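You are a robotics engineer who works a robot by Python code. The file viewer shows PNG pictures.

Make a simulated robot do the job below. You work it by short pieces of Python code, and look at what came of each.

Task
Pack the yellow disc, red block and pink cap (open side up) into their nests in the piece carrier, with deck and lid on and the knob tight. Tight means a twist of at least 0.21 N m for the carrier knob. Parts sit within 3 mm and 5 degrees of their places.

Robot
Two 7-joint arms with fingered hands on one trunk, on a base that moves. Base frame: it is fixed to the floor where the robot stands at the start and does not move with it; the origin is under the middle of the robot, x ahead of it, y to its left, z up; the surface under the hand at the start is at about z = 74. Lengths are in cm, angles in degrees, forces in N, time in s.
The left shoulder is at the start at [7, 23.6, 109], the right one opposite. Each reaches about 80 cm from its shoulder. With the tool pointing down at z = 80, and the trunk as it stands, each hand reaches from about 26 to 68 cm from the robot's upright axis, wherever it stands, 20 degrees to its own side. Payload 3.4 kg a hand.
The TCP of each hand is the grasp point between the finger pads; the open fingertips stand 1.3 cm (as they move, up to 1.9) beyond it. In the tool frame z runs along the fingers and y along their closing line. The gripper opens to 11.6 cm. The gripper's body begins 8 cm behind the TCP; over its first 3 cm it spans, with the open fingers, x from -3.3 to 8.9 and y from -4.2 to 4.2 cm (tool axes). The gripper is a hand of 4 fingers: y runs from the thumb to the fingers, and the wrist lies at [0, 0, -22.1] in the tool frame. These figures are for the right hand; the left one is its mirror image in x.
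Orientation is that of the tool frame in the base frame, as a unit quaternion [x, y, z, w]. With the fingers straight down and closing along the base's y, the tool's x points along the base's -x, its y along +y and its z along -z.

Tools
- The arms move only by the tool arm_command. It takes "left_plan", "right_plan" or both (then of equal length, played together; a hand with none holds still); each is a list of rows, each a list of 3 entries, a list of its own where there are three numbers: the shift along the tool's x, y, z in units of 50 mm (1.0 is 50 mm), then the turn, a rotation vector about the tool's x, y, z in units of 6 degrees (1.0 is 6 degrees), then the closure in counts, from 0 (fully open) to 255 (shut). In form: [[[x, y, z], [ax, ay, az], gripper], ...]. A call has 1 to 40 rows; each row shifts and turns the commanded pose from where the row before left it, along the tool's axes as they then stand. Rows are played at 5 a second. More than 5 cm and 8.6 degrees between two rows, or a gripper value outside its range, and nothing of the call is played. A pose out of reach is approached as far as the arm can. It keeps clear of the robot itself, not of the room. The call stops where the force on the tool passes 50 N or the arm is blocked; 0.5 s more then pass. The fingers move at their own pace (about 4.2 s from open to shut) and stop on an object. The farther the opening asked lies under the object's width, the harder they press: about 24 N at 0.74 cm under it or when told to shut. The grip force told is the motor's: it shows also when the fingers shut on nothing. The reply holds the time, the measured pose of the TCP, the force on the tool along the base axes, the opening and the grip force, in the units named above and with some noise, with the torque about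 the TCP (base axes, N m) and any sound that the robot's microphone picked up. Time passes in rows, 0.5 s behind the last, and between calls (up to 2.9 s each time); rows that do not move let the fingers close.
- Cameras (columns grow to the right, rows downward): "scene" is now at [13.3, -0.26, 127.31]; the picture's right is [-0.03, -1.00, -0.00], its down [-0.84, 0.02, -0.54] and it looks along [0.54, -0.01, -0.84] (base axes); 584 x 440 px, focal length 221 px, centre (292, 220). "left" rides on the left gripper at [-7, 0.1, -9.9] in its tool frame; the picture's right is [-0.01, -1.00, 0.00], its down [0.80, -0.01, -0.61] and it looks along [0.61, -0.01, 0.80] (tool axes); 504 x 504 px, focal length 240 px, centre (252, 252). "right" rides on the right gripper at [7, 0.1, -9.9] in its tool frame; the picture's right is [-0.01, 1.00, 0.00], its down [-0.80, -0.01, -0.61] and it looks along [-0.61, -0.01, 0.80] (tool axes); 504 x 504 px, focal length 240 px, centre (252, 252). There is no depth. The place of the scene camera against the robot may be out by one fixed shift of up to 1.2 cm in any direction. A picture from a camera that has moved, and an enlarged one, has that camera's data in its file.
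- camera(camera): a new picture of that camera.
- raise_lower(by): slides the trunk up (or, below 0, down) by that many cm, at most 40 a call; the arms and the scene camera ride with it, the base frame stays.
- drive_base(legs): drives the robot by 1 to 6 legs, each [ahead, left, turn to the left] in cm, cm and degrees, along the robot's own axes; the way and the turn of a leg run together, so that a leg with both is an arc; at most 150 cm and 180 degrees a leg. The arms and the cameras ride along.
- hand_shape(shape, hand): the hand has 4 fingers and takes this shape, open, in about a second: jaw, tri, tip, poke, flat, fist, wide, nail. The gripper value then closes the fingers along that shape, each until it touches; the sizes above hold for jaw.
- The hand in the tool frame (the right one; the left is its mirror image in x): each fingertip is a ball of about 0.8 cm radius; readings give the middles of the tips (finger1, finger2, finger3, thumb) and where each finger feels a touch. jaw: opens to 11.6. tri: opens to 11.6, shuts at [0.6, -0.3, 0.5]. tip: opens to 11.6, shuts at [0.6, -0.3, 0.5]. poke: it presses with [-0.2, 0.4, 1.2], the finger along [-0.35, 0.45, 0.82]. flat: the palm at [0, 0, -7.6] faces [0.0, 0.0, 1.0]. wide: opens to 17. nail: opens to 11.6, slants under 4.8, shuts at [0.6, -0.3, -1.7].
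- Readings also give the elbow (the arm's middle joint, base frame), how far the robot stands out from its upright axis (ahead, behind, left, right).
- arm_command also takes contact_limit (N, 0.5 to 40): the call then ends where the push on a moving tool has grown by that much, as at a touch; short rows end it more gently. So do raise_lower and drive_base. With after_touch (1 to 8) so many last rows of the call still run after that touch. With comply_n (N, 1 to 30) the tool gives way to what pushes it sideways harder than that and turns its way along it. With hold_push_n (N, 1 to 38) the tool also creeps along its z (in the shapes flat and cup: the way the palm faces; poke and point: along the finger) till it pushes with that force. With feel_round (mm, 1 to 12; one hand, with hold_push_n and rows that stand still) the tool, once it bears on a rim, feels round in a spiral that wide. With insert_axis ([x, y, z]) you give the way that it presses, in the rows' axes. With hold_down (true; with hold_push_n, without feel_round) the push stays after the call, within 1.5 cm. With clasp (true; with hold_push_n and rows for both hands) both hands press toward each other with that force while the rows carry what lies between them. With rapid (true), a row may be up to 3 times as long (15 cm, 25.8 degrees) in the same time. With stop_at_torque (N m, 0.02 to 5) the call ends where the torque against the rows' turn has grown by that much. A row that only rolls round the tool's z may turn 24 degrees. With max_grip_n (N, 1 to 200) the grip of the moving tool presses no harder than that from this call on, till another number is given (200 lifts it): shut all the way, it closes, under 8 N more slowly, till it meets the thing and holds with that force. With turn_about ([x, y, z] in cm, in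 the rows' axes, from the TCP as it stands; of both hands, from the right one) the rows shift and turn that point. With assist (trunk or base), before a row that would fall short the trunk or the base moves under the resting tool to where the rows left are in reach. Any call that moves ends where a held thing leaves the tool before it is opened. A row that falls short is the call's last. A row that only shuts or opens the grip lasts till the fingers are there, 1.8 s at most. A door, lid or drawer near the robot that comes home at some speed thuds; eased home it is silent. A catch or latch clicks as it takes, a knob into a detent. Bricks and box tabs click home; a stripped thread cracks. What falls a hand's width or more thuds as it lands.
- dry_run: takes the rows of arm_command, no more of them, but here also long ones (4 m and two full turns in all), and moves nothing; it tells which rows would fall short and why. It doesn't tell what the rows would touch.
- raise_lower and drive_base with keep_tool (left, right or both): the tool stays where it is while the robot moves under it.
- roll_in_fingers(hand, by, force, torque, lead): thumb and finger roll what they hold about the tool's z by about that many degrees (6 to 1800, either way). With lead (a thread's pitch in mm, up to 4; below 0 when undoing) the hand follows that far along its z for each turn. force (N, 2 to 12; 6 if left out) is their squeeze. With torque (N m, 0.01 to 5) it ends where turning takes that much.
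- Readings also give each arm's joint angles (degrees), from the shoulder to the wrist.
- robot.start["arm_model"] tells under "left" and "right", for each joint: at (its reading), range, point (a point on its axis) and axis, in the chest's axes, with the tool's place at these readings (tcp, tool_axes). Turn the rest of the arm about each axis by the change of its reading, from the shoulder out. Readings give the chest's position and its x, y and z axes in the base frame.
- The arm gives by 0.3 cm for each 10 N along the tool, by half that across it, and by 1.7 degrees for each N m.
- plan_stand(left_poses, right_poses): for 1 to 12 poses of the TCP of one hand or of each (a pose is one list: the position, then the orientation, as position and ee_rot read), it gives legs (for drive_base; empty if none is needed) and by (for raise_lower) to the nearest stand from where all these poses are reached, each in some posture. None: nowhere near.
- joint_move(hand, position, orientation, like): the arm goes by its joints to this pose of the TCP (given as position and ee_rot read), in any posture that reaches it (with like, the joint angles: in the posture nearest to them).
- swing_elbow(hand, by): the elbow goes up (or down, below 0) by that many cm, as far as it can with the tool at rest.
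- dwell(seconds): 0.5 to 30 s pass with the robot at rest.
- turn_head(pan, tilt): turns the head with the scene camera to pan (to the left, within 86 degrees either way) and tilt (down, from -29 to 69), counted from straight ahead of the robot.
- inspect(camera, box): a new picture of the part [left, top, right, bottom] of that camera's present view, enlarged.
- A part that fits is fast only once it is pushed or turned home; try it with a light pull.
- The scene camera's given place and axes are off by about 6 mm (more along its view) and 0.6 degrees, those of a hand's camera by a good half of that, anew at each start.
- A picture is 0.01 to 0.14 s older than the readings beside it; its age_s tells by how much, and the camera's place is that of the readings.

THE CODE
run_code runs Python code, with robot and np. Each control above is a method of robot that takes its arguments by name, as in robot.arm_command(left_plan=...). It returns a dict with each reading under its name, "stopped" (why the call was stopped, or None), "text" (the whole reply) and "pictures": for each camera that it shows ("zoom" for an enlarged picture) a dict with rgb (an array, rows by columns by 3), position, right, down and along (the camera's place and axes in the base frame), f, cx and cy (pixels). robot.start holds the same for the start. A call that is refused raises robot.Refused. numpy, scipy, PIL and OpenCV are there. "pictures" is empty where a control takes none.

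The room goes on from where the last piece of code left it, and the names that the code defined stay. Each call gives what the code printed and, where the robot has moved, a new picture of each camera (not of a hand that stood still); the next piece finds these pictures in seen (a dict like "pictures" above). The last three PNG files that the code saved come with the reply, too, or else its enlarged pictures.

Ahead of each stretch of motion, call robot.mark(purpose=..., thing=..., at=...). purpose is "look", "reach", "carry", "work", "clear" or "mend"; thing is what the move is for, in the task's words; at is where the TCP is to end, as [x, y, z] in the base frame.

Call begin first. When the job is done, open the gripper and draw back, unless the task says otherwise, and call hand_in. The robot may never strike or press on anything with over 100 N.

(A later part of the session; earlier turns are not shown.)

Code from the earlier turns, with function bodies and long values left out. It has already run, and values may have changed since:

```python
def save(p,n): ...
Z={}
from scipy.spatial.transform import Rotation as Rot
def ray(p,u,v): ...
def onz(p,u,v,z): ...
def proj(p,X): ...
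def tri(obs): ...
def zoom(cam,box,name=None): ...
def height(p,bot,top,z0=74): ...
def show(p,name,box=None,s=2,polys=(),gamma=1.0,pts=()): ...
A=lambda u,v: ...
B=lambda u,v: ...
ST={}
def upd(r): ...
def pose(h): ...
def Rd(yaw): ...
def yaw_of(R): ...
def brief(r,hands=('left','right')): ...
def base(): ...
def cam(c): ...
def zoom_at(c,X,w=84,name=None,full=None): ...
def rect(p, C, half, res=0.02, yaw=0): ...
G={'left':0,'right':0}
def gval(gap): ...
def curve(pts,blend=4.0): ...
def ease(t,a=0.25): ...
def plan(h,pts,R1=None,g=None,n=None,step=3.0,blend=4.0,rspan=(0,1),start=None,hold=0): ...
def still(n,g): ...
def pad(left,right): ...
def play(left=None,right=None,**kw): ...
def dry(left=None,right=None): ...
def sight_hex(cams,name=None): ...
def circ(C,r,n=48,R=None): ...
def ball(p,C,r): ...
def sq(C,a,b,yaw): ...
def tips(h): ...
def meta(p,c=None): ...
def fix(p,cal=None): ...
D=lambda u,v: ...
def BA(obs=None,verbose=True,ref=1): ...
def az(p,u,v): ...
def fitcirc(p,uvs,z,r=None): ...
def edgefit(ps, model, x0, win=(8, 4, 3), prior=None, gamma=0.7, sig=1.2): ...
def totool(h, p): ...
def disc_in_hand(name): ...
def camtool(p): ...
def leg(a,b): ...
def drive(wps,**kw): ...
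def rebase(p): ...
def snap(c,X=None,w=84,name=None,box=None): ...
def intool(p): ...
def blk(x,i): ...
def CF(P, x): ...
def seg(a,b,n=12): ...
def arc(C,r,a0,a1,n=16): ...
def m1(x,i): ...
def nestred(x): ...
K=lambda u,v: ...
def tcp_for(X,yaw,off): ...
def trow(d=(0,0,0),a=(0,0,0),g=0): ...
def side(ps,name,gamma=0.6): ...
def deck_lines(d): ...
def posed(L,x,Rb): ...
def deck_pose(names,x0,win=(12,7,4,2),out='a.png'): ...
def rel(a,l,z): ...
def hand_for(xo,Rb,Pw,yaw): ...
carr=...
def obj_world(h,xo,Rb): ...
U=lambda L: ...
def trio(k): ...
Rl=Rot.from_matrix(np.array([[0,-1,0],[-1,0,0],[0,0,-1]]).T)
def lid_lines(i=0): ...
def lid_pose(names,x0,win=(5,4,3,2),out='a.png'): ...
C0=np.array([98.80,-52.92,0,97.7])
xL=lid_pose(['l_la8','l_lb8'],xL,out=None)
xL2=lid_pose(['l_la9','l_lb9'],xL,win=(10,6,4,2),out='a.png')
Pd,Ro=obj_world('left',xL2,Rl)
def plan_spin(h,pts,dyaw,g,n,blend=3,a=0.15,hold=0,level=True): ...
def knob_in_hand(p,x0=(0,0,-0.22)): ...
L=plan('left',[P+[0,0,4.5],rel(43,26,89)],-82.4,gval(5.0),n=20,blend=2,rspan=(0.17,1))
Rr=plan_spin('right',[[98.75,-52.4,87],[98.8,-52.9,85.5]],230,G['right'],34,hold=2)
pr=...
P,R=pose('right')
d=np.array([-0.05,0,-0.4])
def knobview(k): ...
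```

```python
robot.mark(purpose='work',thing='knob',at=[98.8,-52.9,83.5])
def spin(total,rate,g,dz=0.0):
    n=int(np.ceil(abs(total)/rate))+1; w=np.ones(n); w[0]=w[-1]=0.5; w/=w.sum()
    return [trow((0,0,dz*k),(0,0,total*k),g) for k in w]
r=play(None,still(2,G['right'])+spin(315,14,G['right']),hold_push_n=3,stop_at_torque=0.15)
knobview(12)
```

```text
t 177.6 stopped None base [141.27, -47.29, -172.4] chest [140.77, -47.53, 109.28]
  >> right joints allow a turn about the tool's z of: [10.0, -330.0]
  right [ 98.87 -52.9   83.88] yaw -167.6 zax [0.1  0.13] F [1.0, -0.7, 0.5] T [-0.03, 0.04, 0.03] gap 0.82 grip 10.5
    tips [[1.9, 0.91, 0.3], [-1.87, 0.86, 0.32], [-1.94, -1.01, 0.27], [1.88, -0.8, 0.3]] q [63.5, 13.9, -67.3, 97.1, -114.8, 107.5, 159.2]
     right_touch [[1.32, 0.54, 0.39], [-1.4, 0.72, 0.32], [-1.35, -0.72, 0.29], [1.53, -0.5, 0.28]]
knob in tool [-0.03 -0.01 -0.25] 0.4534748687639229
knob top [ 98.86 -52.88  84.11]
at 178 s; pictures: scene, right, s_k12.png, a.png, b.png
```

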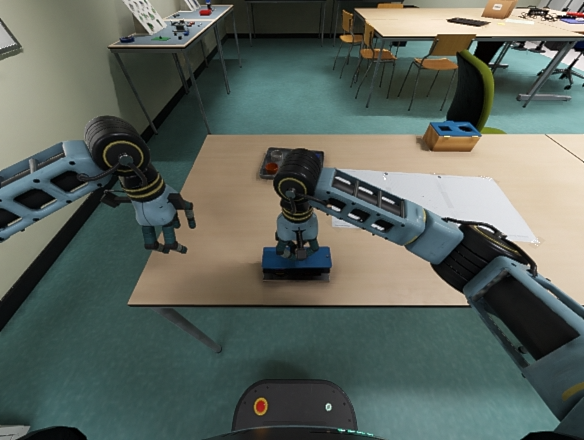

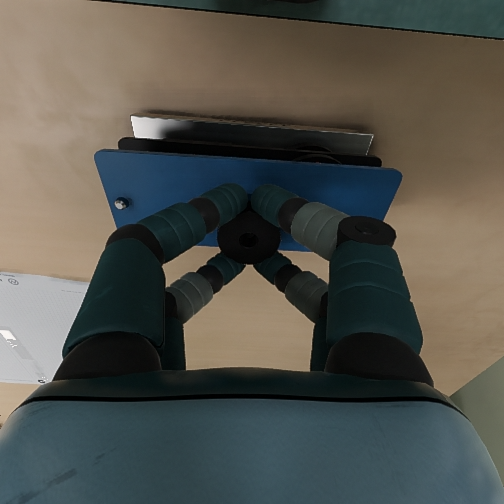

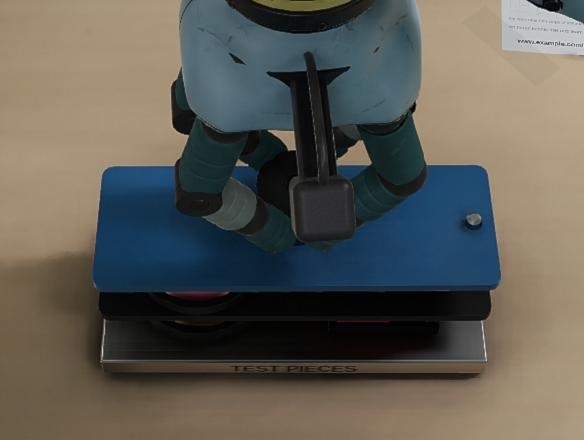

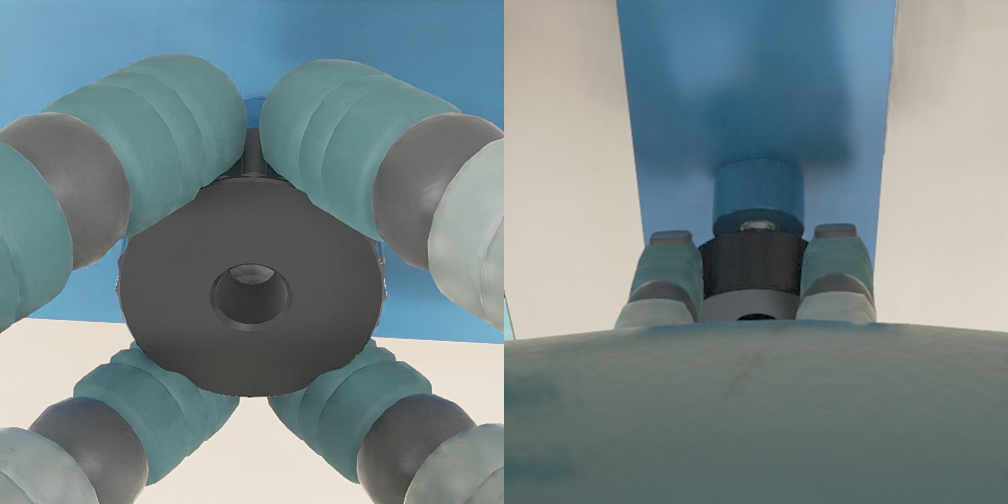

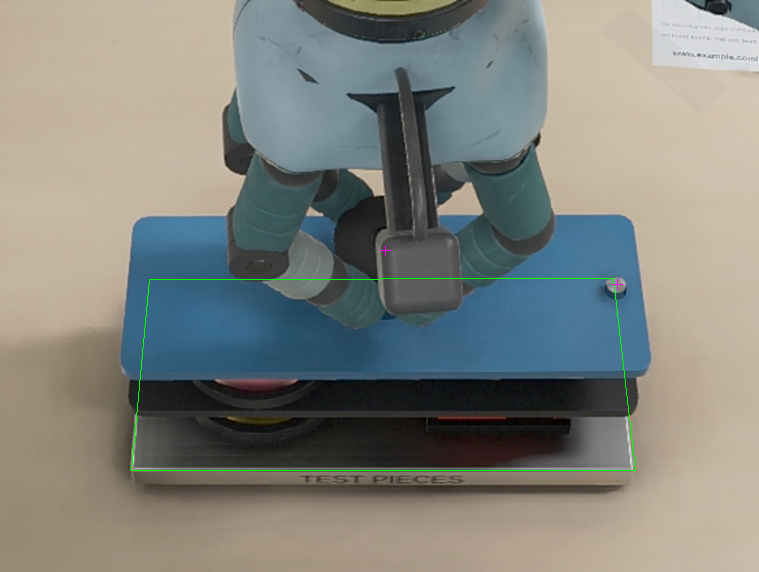

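```python
def zat(p,u,v,r):
    o,d=ray(p,u,v);a=d[:2]@d[:2];b_=2*d[:2]@(o[:2]-C0[:2]);c=(o[:2]-C0[:2])@(o[:2]-C0[:2])-r*r
    return (o+d*(-b_-np.sqrt(b_*b_-4*a*c))/2/a)[2]
p=fix(Z['l_k12']);print('boss top',zat(p,255,208,1.09),'knurl bottom',zat(p,252,229,1.62),'knob top',zat(p,252,290,1.6))
def stroke(back,fwd,rate=12,grip=6,tq=0.09):
    r=play(None,still(3,gval(2.7))+spin(-back,23.5,gval(2.7))+still(7,gval(0.2)),max_grip_n=grip)
    if r['stopped']: return r
    return play(None,still(1,G['right'])+spin(fwd,rate,G['right'],dz=0.125*fwd/360),stop_at_torque=tq)
r=stroke(310,290)
knobview(13)
```

```text
boss top 82.03914950137704 knurl bottom 82.79696059202018 knob top 84.11672087479333
t 184.5 stopped None base [141.27, -47.29, -172.4] chest [140.74, -47.52, 109.27]
  >> right joints allow a turn about the tool's z of: [320.0, -20.0]
  right [ 98.96 -52.82  83.69] yaw 142.2 zax [-0.11  0.04] F [0.8, -0.4, -1.0] T [-0.01, -0.01, -0.04] gap 0.71 grip 4.1
    tips [[1.94, 1.25, 0.52], [-1.93, 1.26, 0.51], [-1.88, -1.05, 0.52], [1.9, -1.16, 0.5]] q [84.1, 18.3, -89.4, 97.5, -96.0, 89.4, -145.7]
     right_mean force [0.63, -0.04, 0.03]
     right_touch [[1.34, 0.9, 0.49], [-1.36, 0.98, 0.56], [-1.37, -0.77, 0.5], [1.42, -0.9, 0.44]]
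t 190.9 stopped None base [141.27, -47.29, -172.4] chest [140.7, -47.53, 109.27]
  >> right joints allow a turn about the tool's z of: [30.0, -310.0]
  right [ 98.95 -52.82  83.64] yaw -147.7 zax [0.05 0.25] F [0.3, -1.1, -0.8] T [0.01, -0.01, 0.02] gap 0.65 grip 5.2
    tips [[1.93, 1.14, 0.36], [-1.86, 1.16, 0.54], [-1.89, -1.02, 0.35], [1.97, -0.96, 0.41]] q [71.2, 16.6, -75.8, 97.3, -107.2, 100.5, 142.0]
     right_touch [[1.37, 0.77, 0.39], [-1.28, 0.87, 0.53], [-1.35, -0.72, 0.37], [1.35, -0.73, 0.42]]
knob in tool [-0.01  0.01 -0.35] 0.4294328580958845
knob top [ 98.89 -52.75  83.98]
at 191 s; pictures: scene, right, s_k13.png, a.png, b.png
```

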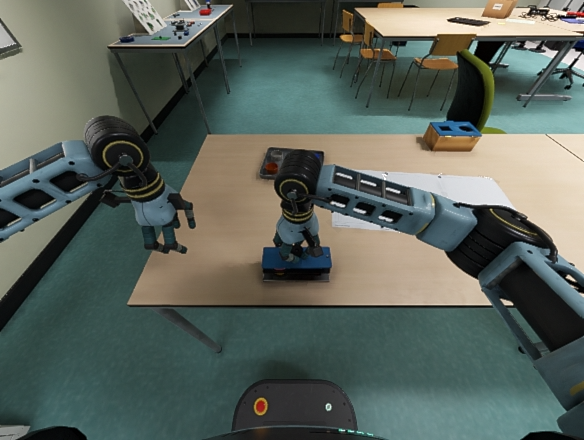

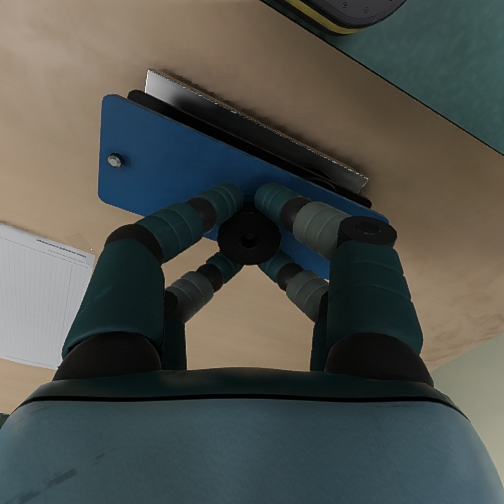

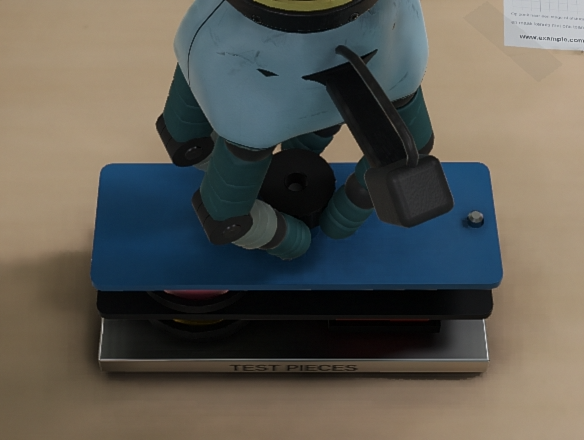

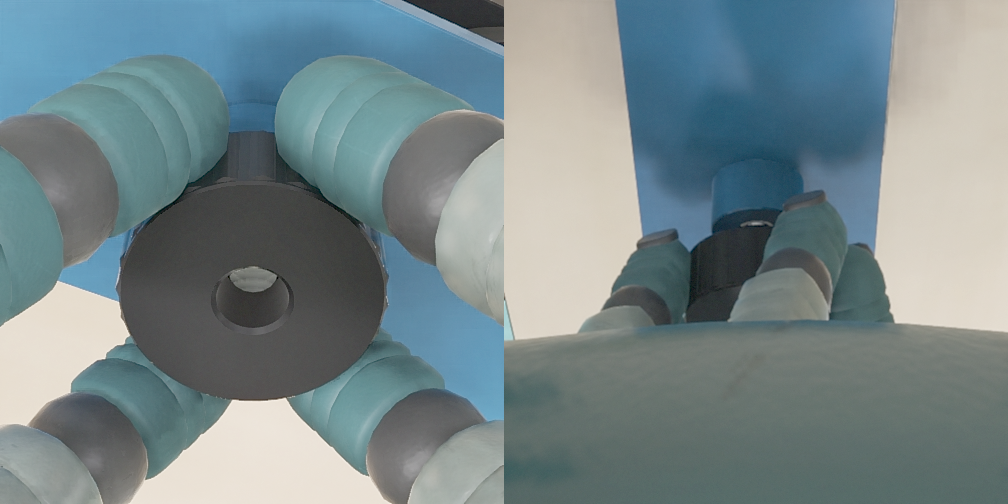

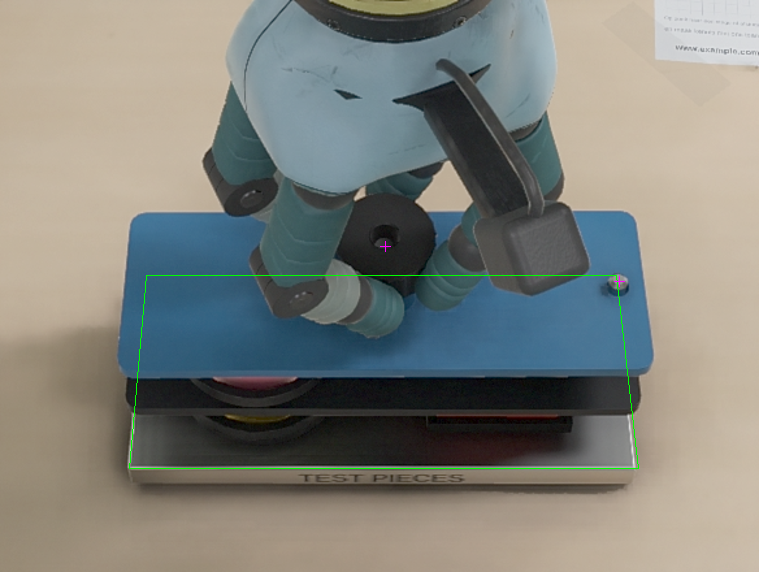

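```python
r=stroke(290,290,rate=11)
knobview(14)
```

```text
t 199.0 stopped None base [141.26, -47.29, -172.4] chest [140.76, -47.54, 109.24]
  >> right joints allow a turn about the tool's z of: [320.0, -20.0]
  right [ 98.78 -52.87  83.85] yaw 142.3 zax [ 0.11 -0.04] F [-1.6, 2.5, 0.2] T [-0.01, 0.03, 0.02] gap 0.84 grip 6.2
    tips [[1.85, 1.2, 0.39], [-1.96, 0.91, 0.44], [-1.97, -0.82, 0.48], [1.89, -1.23, 0.39]] q [84.3, 18.1, -89.4, 97.2, -95.8, 89.4, -145.7]
     right_mean force [-0.85, 1.25, 0.21]
     right_touch [[1.33, 0.86, 0.33], [-1.41, 0.5, 0.38], [-1.33, -0.67, 0.43], [1.4, -0.98, 0.42]]
t 205.4 stopped None base [141.26, -47.29, -172.4] chest [140.72, -47.48, 109.28]
  >> right joints allow a turn about the tool's z of: [30.0, -310.0]
  right [ 98.66 -52.95  83.52] yaw -147.6 zax [0.11 0.03] F [-0.8, -0.4, 0.9] T [-0.01, 0.0, 0.06] gap 0.84 grip 4.1
    tips [[1.85, 1.2, 0.39], [-1.96, 0.91, 0.44], [-1.97, -0.82, 0.48], [1.89, -1.23, 0.39]] q [71.1, 16.4, -75.6, 97.0, -107.2, 100.5, 141.7]
     right_touch [[1.29, 0.83, 0.36], [-1.4, 0.48, 0.39], [-1.31, -0.68, 0.44], [1.35, -0.94, 0.34]]
knob in tool [ 0.06 -0.08 -0.18] 0.3846124171410282
knob top [ 98.75 -52.86  83.73]
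at 205 s; pictures: scene, s_k14.png, a.png, b.png
```

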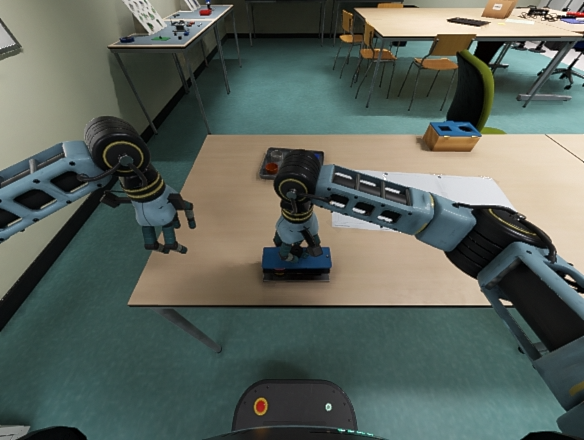

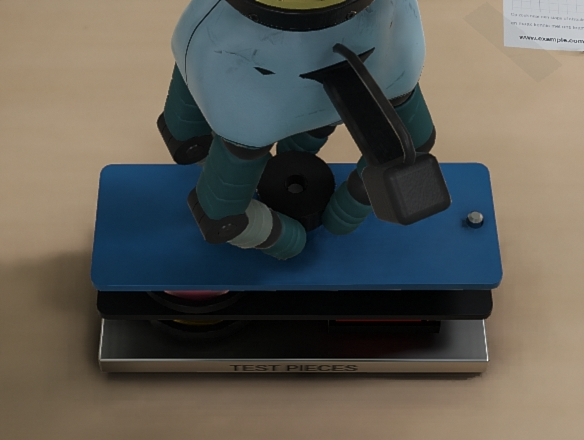

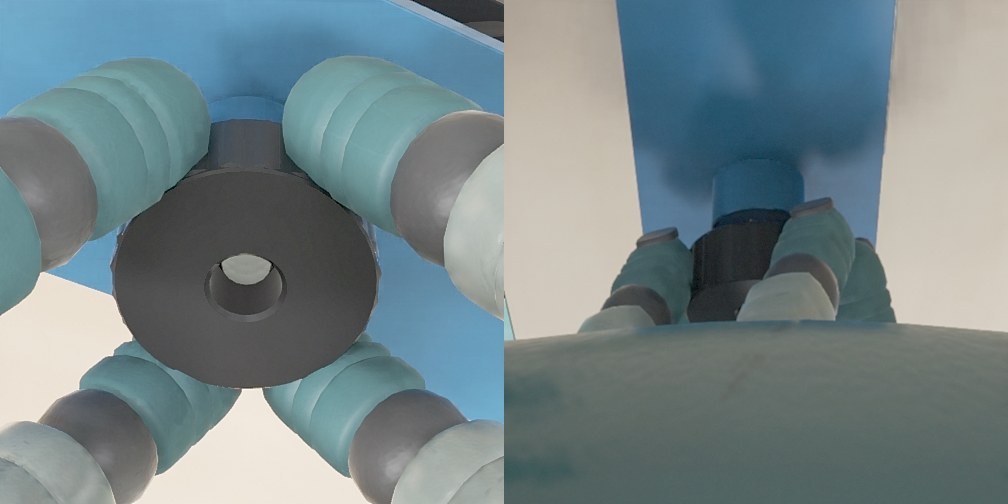

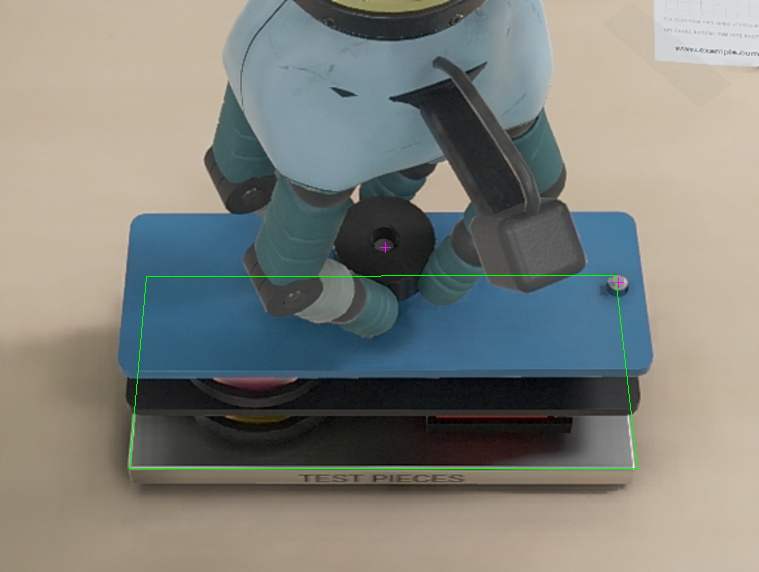

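```python
r=stroke(290,290,rate=8,grip=7,tq=0.09)
knobview(15)
```

```text
t 212.4 stopped None base [141.27, -47.29, -172.4] chest [140.73, -47.5, 109.28]
  >> right joints allow a turn about the tool's z of: [320.0, -20.0]
  right [ 98.87 -52.84  83.68] yaw 142.4 zax [0.04 0.11] F [1.1, -1.7, -0.2] T [0.0, 0.03, -0.01] gap 0.57 grip 6.7
    tips [[1.85, 1.16, 0.45], [-1.94, 1.15, 0.47], [-1.89, -1.16, 0.4], [1.91, -0.76, 0.45]] q [84.3, 18.0, -89.8, 97.2, -95.7, 89.3, -145.8]
     right_mean force [1.09, -0.94, 0.06]
     right_touch [[1.34, 0.84, 0.34], [-1.41, 0.75, 0.42], [-1.36, -0.83, 0.43], [1.43, -0.73, 0.41]]
t 220.7 stopped None base [141.27, -47.29, -172.4] chest [140.74, -47.46, 109.24]
  >> right joints allow a turn about the tool's z of: [30.0, -310.0]
  right [ 98.91 -52.78  83.56] yaw -147.8 zax [-0.1   0.33] F [2.9, 2.3, -0.2] T [-0.04, 0.03, 0.0] gap 0.53 grip 7.0
    tips [[1.88, 0.97, 0.34], [-1.94, 1.15, 0.47], [-1.89, -1.16, 0.4], [1.91, -0.76, 0.45]] q [71.3, 16.6, -76.1, 97.4, -107.3, 100.3, 142.3]
     right_touch [[1.4, 0.87, 0.33], [-1.37, 0.86, 0.52], [-1.39, -0.8, 0.36], [1.36, -0.62, 0.38]]
knob in tool [-0.07 -0.01 -0.2 ] 0.4726611589579959
knob top [ 98.85 -52.81  83.76]
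at 221 s; pictures: scene, right, s_k15.png, a.png, b.png
```

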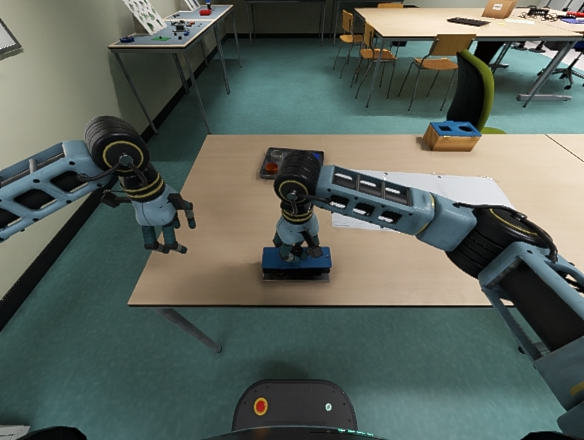

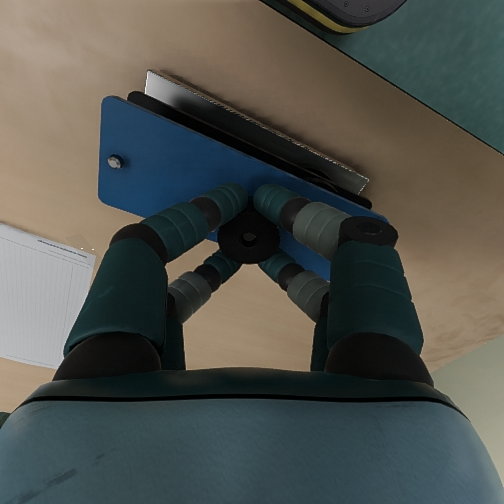

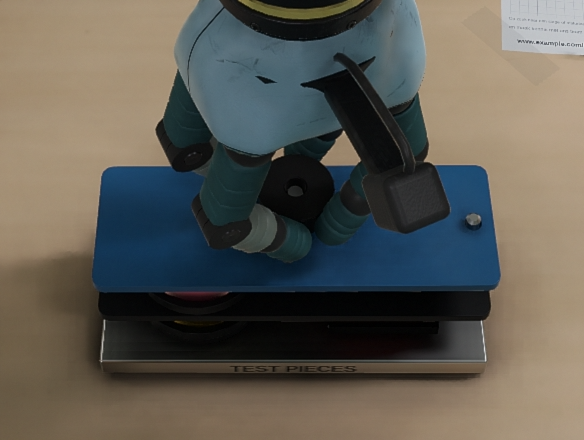

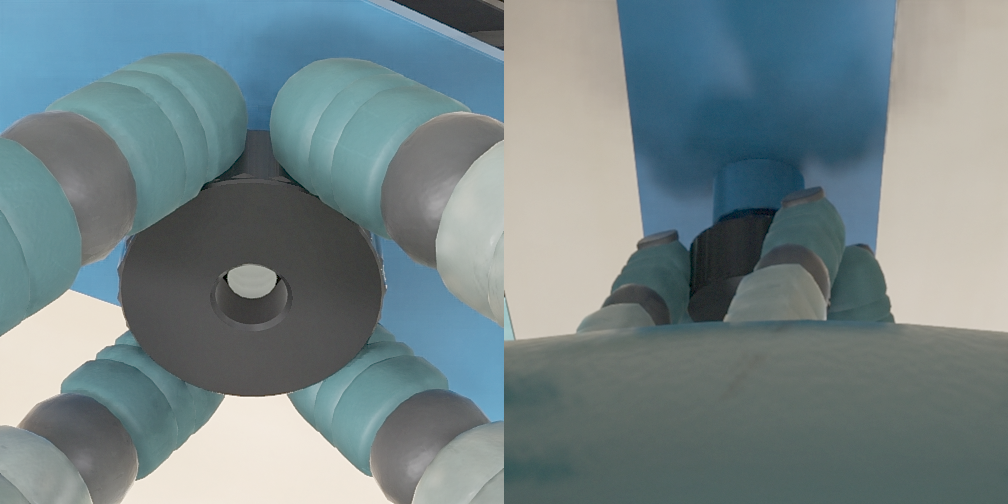

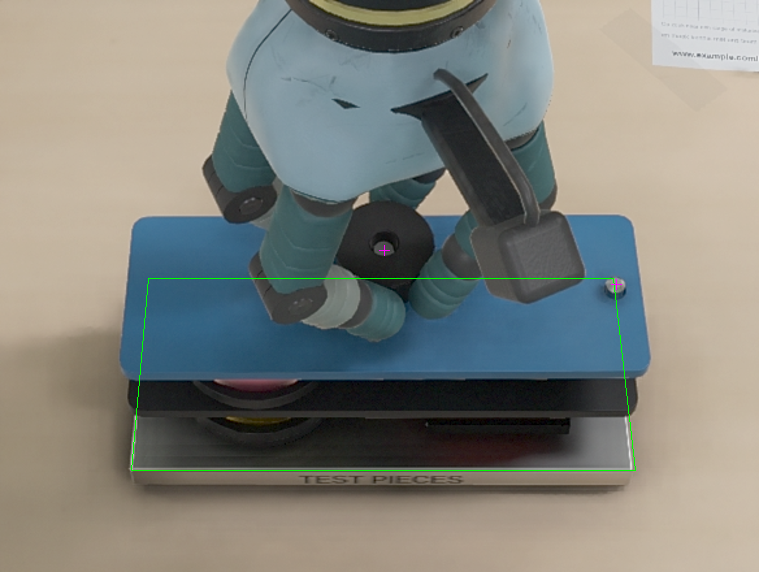

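```python
def stroke(back,fwd,rate=12,grip=6,tq=0.09,dz=0):
    r=play(None,still(3,gval(2.7))+spin(-back,23.5,gval(2.7),dz)+still(7,gval(0.2)),max_grip_n=grip)
    if r['stopped']: return r
    return play(None,still(1,G['right'])+spin(fwd,rate,G['right'],dz=0.125*fwd/360),stop_at_torque=tq)
r=stroke(290,290,rate=8,grip=7,tq=0.09,dz=0.1)
knobview(16)
```

```text
t 227.9 stopped None base [141.27, -47.29, -172.4] chest [140.73, -47.48, 109.24]
  >> right joints allow a turn about the tool's z of: [320.0, -20.0]
  right [ 98.87 -52.92  83.52] yaw 142.4 zax [-0.22  0.07] F [2.3, -0.5, -1.0] T [0.02, -0.03, -0.01] gap 0.53 grip 7.1
    tips [[1.9, 0.93, 0.44], [-1.91, 1.11, 0.39], [-1.89, -1.16, 0.4], [1.91, -0.76, 0.45]] q [84.3, 18.1, -90.0, 97.3, -95.9, 88.9, -145.6]
     right_mean force [2.02, 0.4, 0.03]
     right_touch [[1.4, 0.55, 0.38], [-1.27, 0.87, 0.44], [-1.38, -0.79, 0.39], [1.42, -0.46, 0.45]]
t 236.2 stopped None base [141.27, -47.29, -172.4] chest [140.75, -47.58, 109.36]
  >> right joints allow a turn about the tool's z of: [30.0, -310.0]
  right [ 98.83 -52.77  83.45] yaw -147.7 zax [0.19 0.17] F [2.2, 3.6, -0.3] T [-0.02, 0.01, 0.07] gap 0.52 grip 7.3
    tips [[1.9, 0.93, 0.44], [-1.91, 1.11, 0.39], [-1.84, -1.13, 0.43], [1.91, -0.76, 0.45]] q [71.1, 16.5, -76.1, 97.0, -107.2, 100.1, 141.8]
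     right_touch [[1.4, 0.68, 0.43], [-1.27, 0.85, 0.47], [-1.4, -0.78, 0.45], [1.4, -0.5, 0.42]]
knob in tool [-0.04  0.02 -0.24] 0.4669383340455078
knob top [ 98.83 -52.83  83.63]
at 236 s; pictures: scene, s_k16.png, a.png, b.png
```

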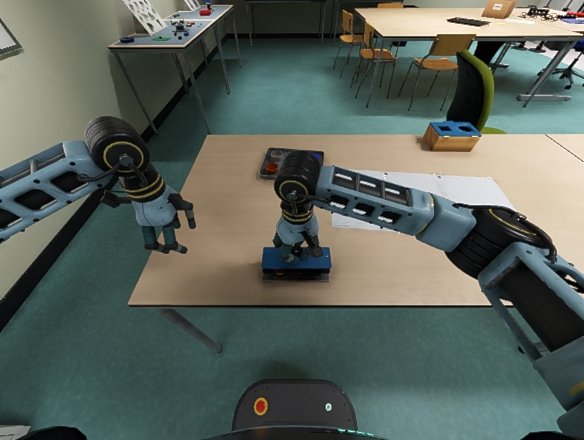

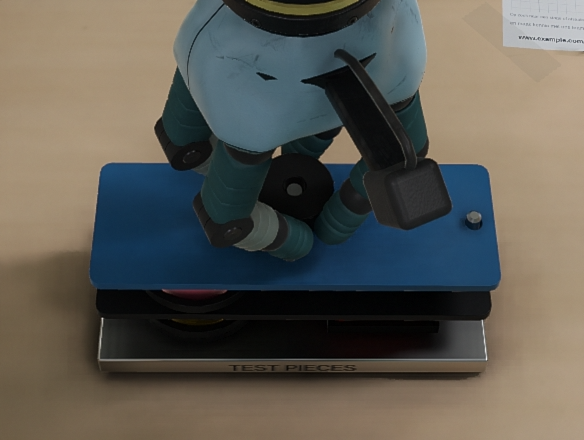

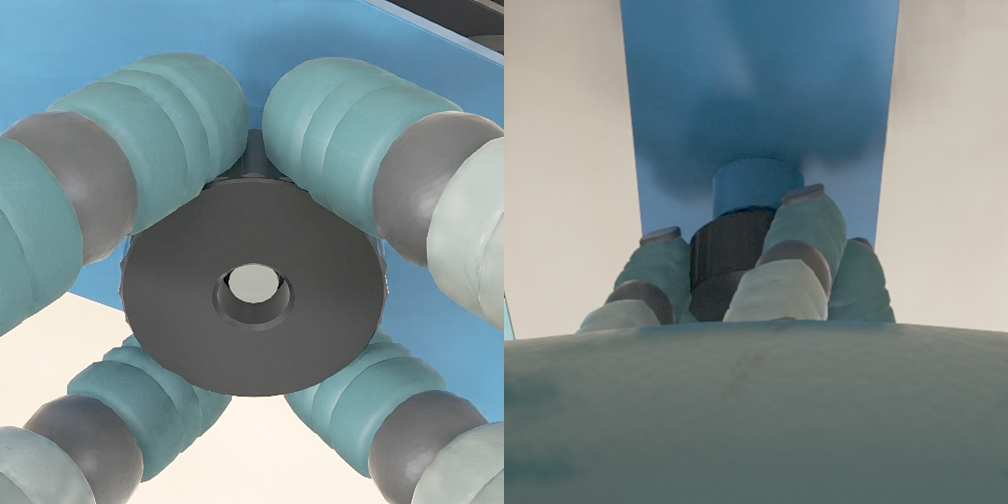

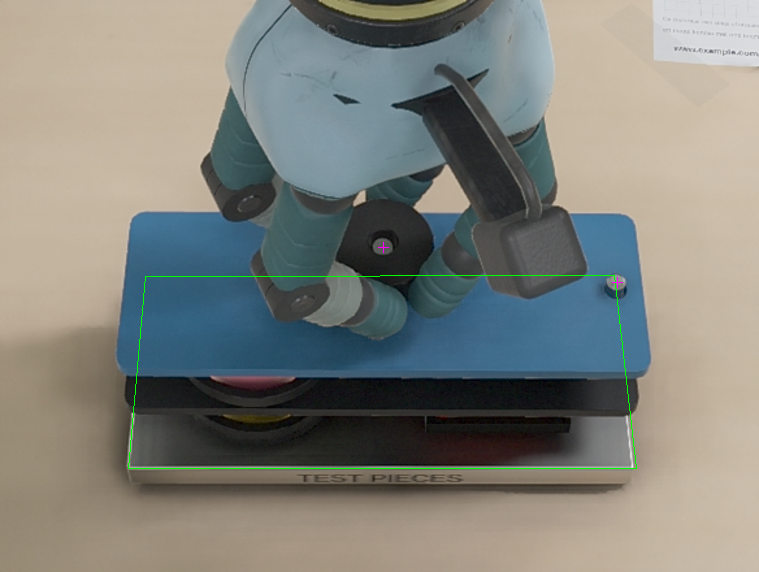

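```python
r=stroke(290,145,rate=4.5,grip=9,tq=0.1)
if not r['stopped']:
    r=play(None,spin(145,4.5,G['right'],dz=0.05),stop_at_torque=0.1)
knobview(17)
```

```text
t 243.5 stopped None base [141.27, -47.29, -172.4] chest [140.75, -47.6, 109.36]
  >> right joints allow a turn about the tool's z of: [320.0, -20.0]
  right [ 98.94 -52.85  83.58] yaw 142.2 zax [-0.25 -0.03] F [1.1, 2.0, -0.8] T [0.0, 0.01, 0.1] gap 0.77 grip 9.6
    tips [[1.91, 1.05, 0.26], [-1.91, 1.11, 0.39], [-1.87, -0.99, 0.39], [1.85, -0.93, 0.39]] q [84.3, 18.2, -90.1, 97.4, -95.9, 88.8, -145.6]
     right_mean force [1.39, 1.66, -0.13]
     right_touch [[1.36, 0.87, 0.33], [-1.42, 0.69, 0.35], [-1.27, -0.77, 0.48], [1.42, -0.64, 0.39]]
t 246.6 stopped stopped in row 12 (right hand): the torque grew by the amount asked; the commanded pose is now the measured one base [141.26, -47.29, -172.4] chest [140.75, -47.56, 109.36]
  >> right joints allow a turn about the tool's z of: [280.0, -60.0]
  >> stopped in row 12 (right hand): the torque grew by the amount asked; the commanded pose is now the measured one
  right [ 98.94 -52.88  83.56] yaw 100.4 zax [-0.03  0.32] F [1.3, -0.3, -0.4] T [-0.01, -0.01, 0.11] gap 0.76 grip 9.1
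    tips [[1.91, 1.02, 0.29], [-1.91, 1.11, 0.39], [-1.85, -0.91, 0.41], [1.85, -0.93, 0.39]] q [83.3, 18.0, -89.0, 97.2, -96.6, 89.9, -103.8]
     right_touch [[1.48, 0.88, 0.24], [-1.43, 0.73, 0.41], [-1.43, -0.7, 0.41], [1.51, -0.61, 0.38]]
knob in tool [ 0.1   0.03 -0.26] 0.25638232474183814
knob top [ 98.92 -53.03  83.79]
at 247 s; pictures: scene, right, s_k17.png, a.png, b.png
```

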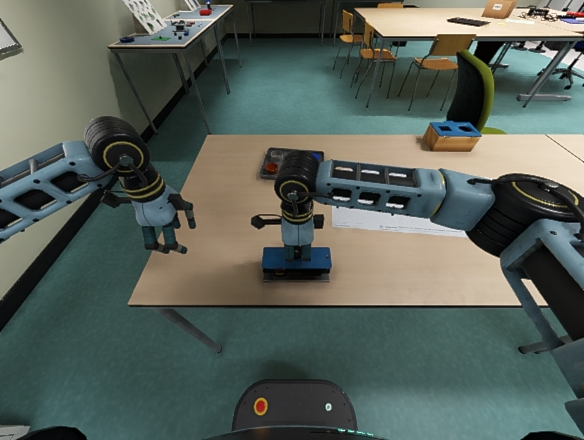

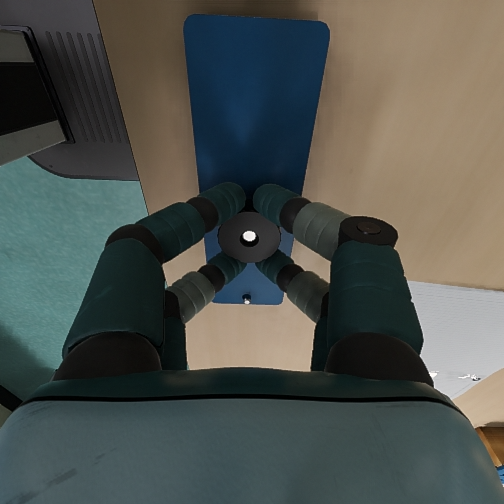

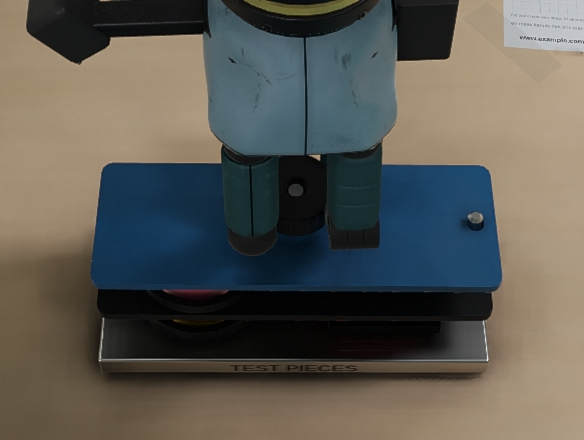

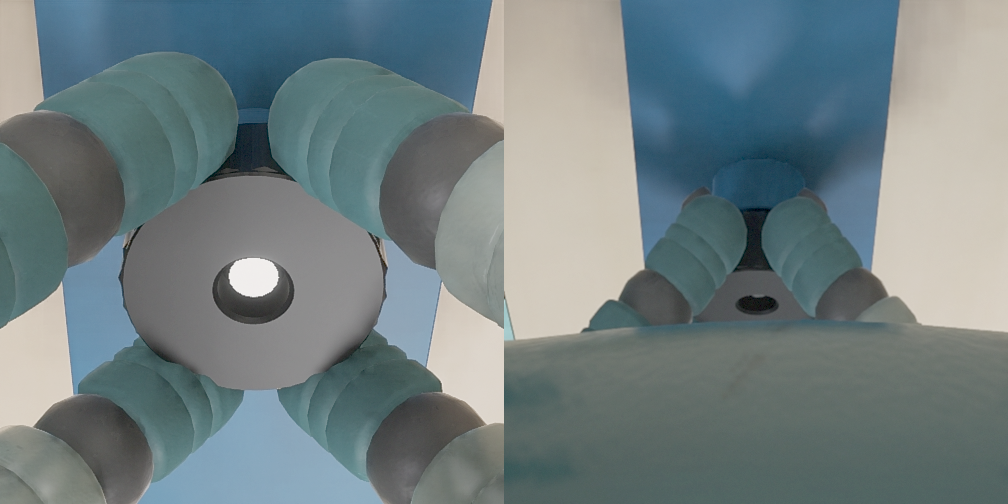

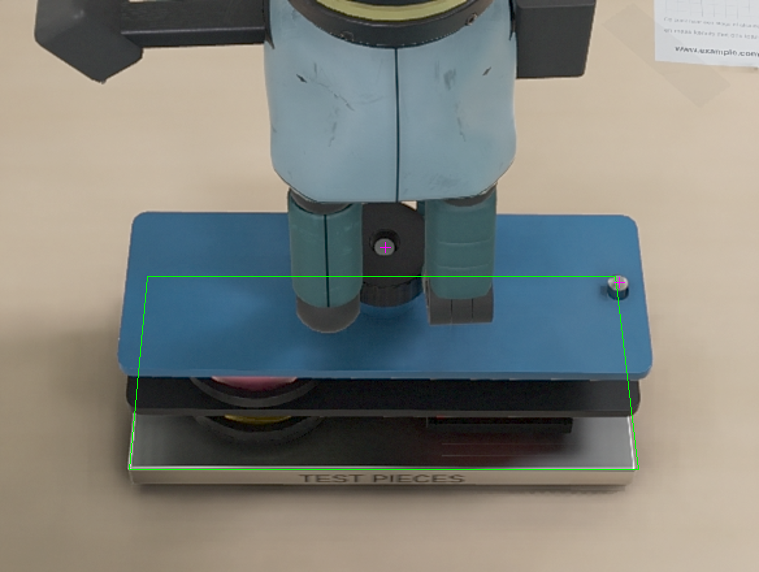

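```python
r=play(None,still(3,255),max_grip_n=20)
t0=ST['right_ft_torque'][2]
r=play(None,spin(21,1.5,255),stop_at_torque=float(np.clip(0.30-t0,0.08,0.25)))
knobview(18)
```

```text
t 247.3 stopped None base [141.26, -47.29, -172.4] chest [140.6, -47.56, 109.35]
  >> right joints allow a turn about the tool's z of: [280.0, -60.0]
  right [ 98.82 -52.81  83.48] yaw 100.3 zax [-0.04  0.48] F [-2.3, -1.6, -0.1] T [0.13, 0.05, 0.09] gap 0.56 grip 19.7
    tips [[1.83, 0.83, 0.24], [-1.92, 0.87, 0.25], [-1.9, -0.81, 0.28], [2.02, -0.13, 0.14]] q [83.3, 17.9, -89.1, 97.0, -96.7, 90.0, -103.7]
     right_mean force [-0.61, -1.1, -0.08]
     right_touch [[1.38, 0.65, 0.26], [-1.44, 0.66, 0.36], [-1.37, -0.52, 0.36], [1.53, -0.15, 0.01]]
t 253.7 stopped None base [141.27, -47.29, -172.4] chest [140.65, -47.53, 109.34]
  >> right joints allow a turn about the tool's z of: [260.0, -90.0]
  right [ 98.84 -52.76  83.51] yaw 79.8 zax [-0.32  0.03] F [-0.5, 0.1, 0.9] T [0.02, -0.01, 0.32] gap 0.56 grip 19.2
    tips [[1.91, 0.79, 0.24], [-1.95, 0.68, 0.31], [-1.88, -0.6, 0.35], [2.08, -0.18, 0.11]] q [82.7, 18.2, -88.5, 97.5, -97.5, 90.1, -83.1]
     right_touch [[1.56, 0.6, 0.26], [-1.42, 0.62, 0.29], [-1.34, -0.44, 0.34], [1.7, 0.04, 0.13]]
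knob in tool [ 0.03 -0.02 -0.22] 0.45898930709139907
knob top [ 98.86 -52.84  83.66]
at 254 s; pictures: scene, right, s_k18.png, a.png, b.png
```

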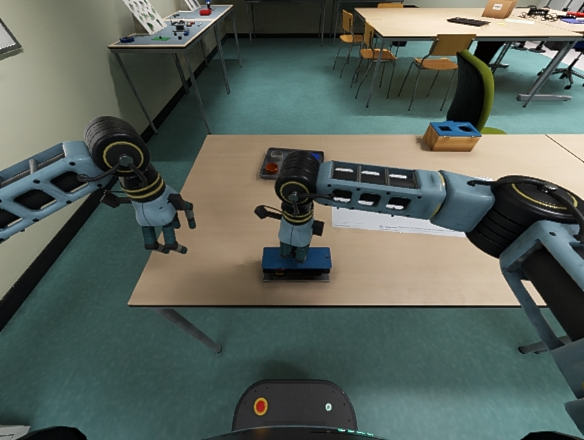

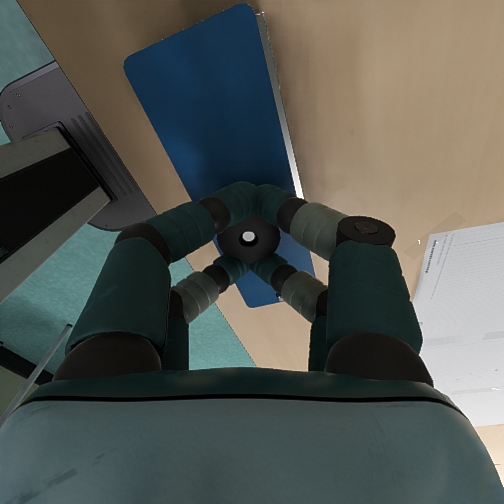

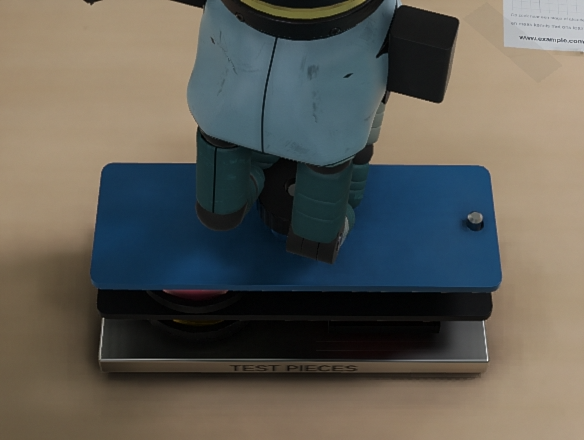

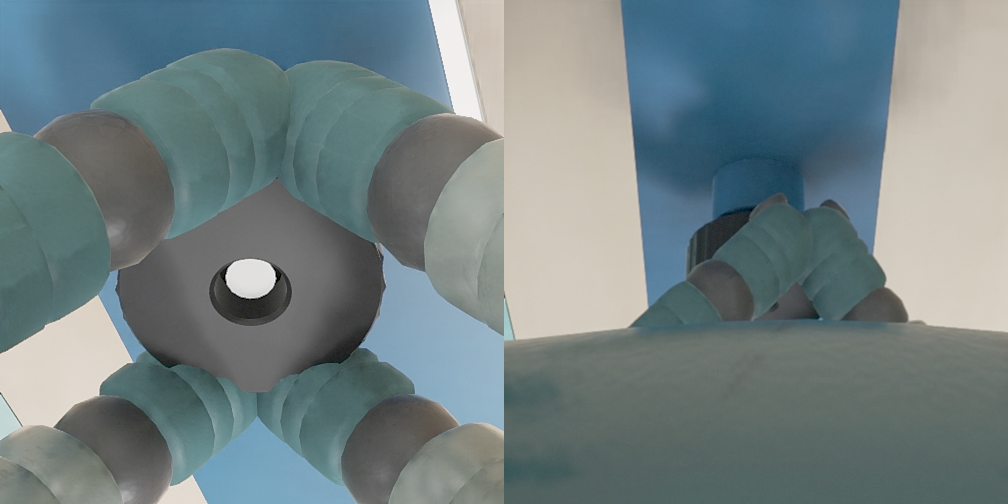

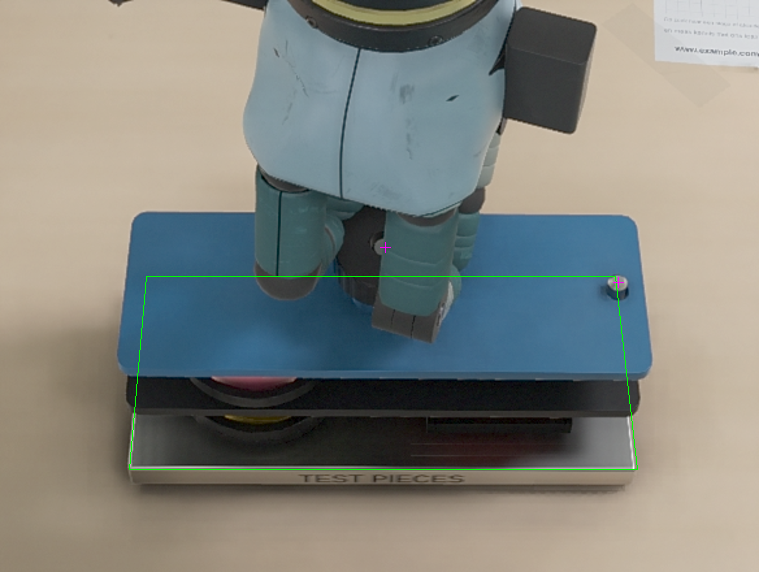

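```python
for i in range(2):
    r=brief(robot.dwell(seconds=0.5),['right'])
```

```text
t 254.2 stopped None base [141.27, -47.29, -172.4] chest [140.64, -47.54, 109.34]
  right [ 98.84 -52.75  83.51] yaw 79.9 zax [-0.23  0.1 ] F [-0.3, -0.2, -0.4] T [0.01, 0.0, 0.27] gap 0.56 grip 20.3
    tips [[1.91, 0.79, 0.24], [-1.95, 0.68, 0.31], [-1.88, -0.6, 0.35], [2.08, -0.18, 0.11]] q [82.7, 18.2, -88.4, 97.4, -97.3, 90.2, -83.2]
     right_mean force [-0.1, -0.33, 0.58]
     right_touch [[1.51, 0.58, 0.34], [-1.41, 0.63, 0.26], [-1.4, -0.51, 0.37], [1.74, 0.01, 0.09]]
t 254.7 stopped None base [141.27, -47.29, -172.4] chest [140.64, -47.54, 109.34]
  right [ 98.84 -52.75  83.51] yaw 79.9 zax [-0.23  0.1 ] F [0.1, 0.0, -1.2] T [0.01, 0.01, 0.33] gap 0.56 grip 20.4
    tips [[1.91, 0.79, 0.24], [-1.95, 0.68, 0.31], [-1.88, -0.6, 0.35], [2.08, -0.18, 0.11]] q [82.7, 18.2, -88.4, 97.4, -97.3, 90.2, -83.2]
     right_mean force [-0.16, -0.73, 0.13]
     right_touch [[1.49, 0.57, 0.25], [-1.45, 0.54, 0.17], [-1.39, -0.54, 0.33], [1.68, 0.0, 0.12]]
at 255 s; pictures: scene
```

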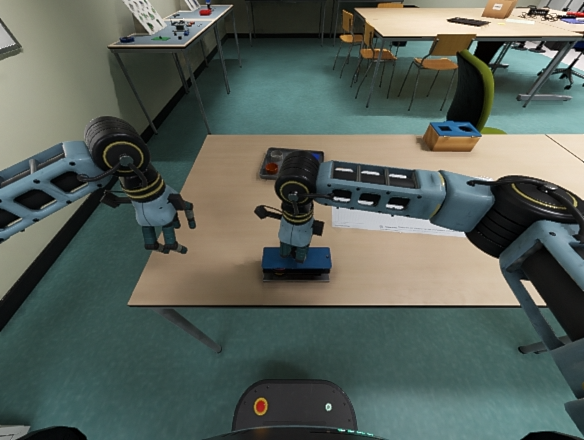

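```python
robot.mark(purpose='clear',thing='knob',at=rel(42,-20,93).tolist())
P,R=pose('right')
r=play(None,still(6,gval(5))+plan('right',[P+[0,0,7],rel(42,-20,93)],g=gval(5),n=12))
a=fix(snap('scene',[98.8,-53,79],84,'fin_s'));b_=fix(snap('left',[99,-55,79],125,'fin_l'))
show(a,'a.png',s=1.7,gamma=0.55,polys=carr(C0)[0]);show(b_,'b.png',s=1.8,gamma=0.5)
```

```text
t 259.4 stopped None base [141.27, -47.29, -172.4] chest [140.74, -47.43, 109.34]
  >> right joints allow a turn about the tool's z of: [270.0, -70.0]
  right [ 97.19 -33.02  93.07] yaw 79.3 zax [-0.07  0.09] F [-0.3, 0.1, 0.2] T [-0.01, 0.01, 0.0] gap 5.02 grip 0.0
    tips [[1.9, 3.29, 0.48], [-1.93, 3.34, 0.53], [-1.86, -3.34, 0.53], [1.8, -3.26, 0.41]] q [87.9, 56.0, -76.6, 117.2, -85.9, 100.8, -100.4]
at 259 s; pictures: scene, right, fin_l.png, a.png, b.png
```

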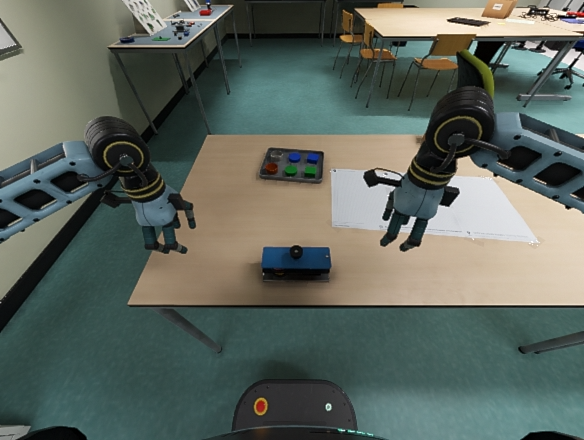

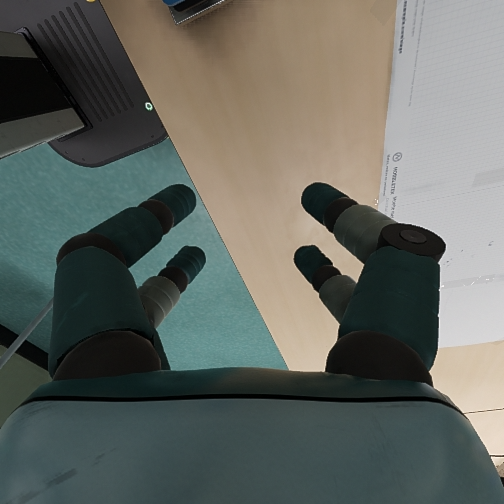

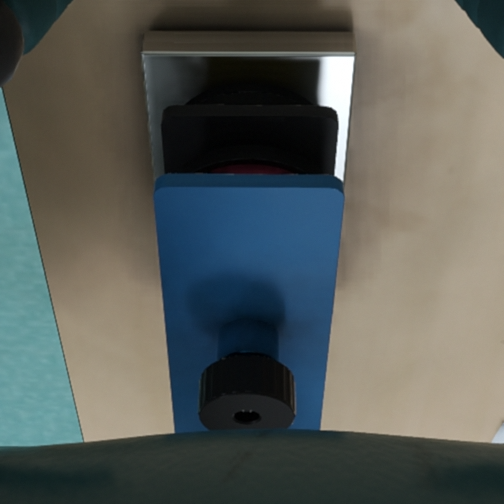

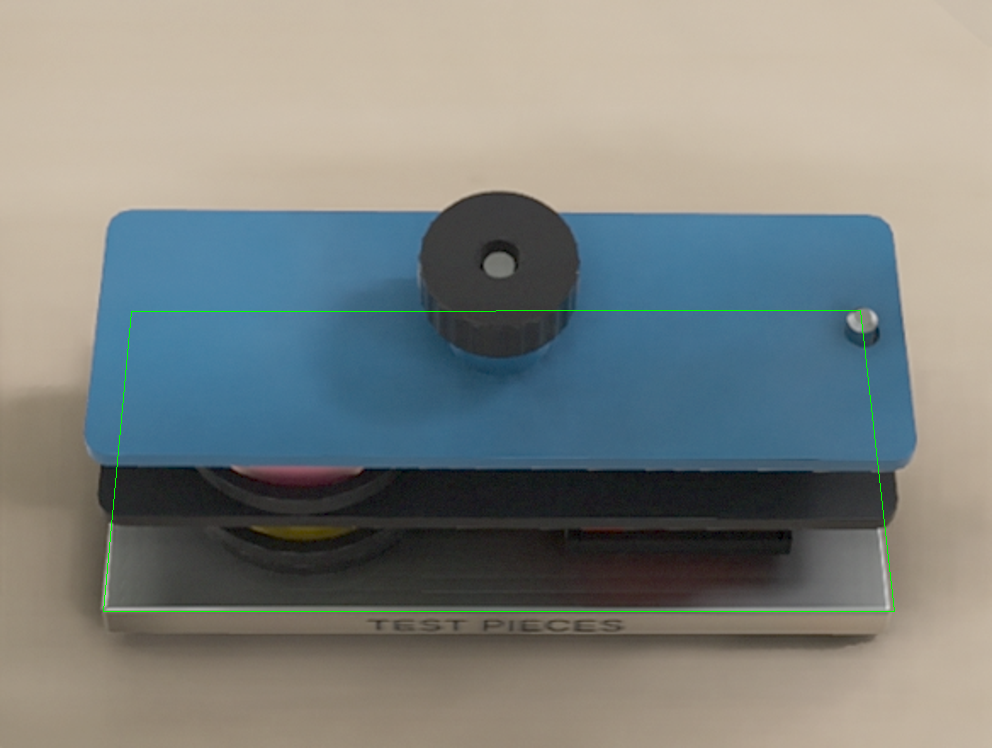

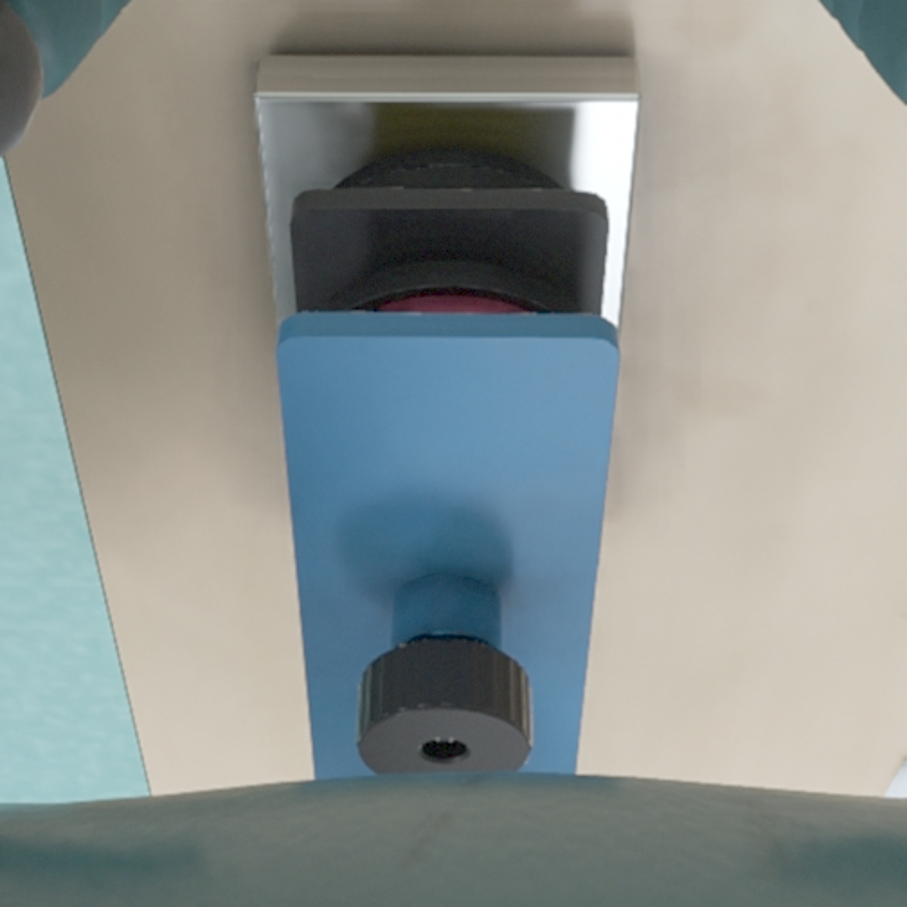

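Request:
hand_in()

```text
Handed in.
```

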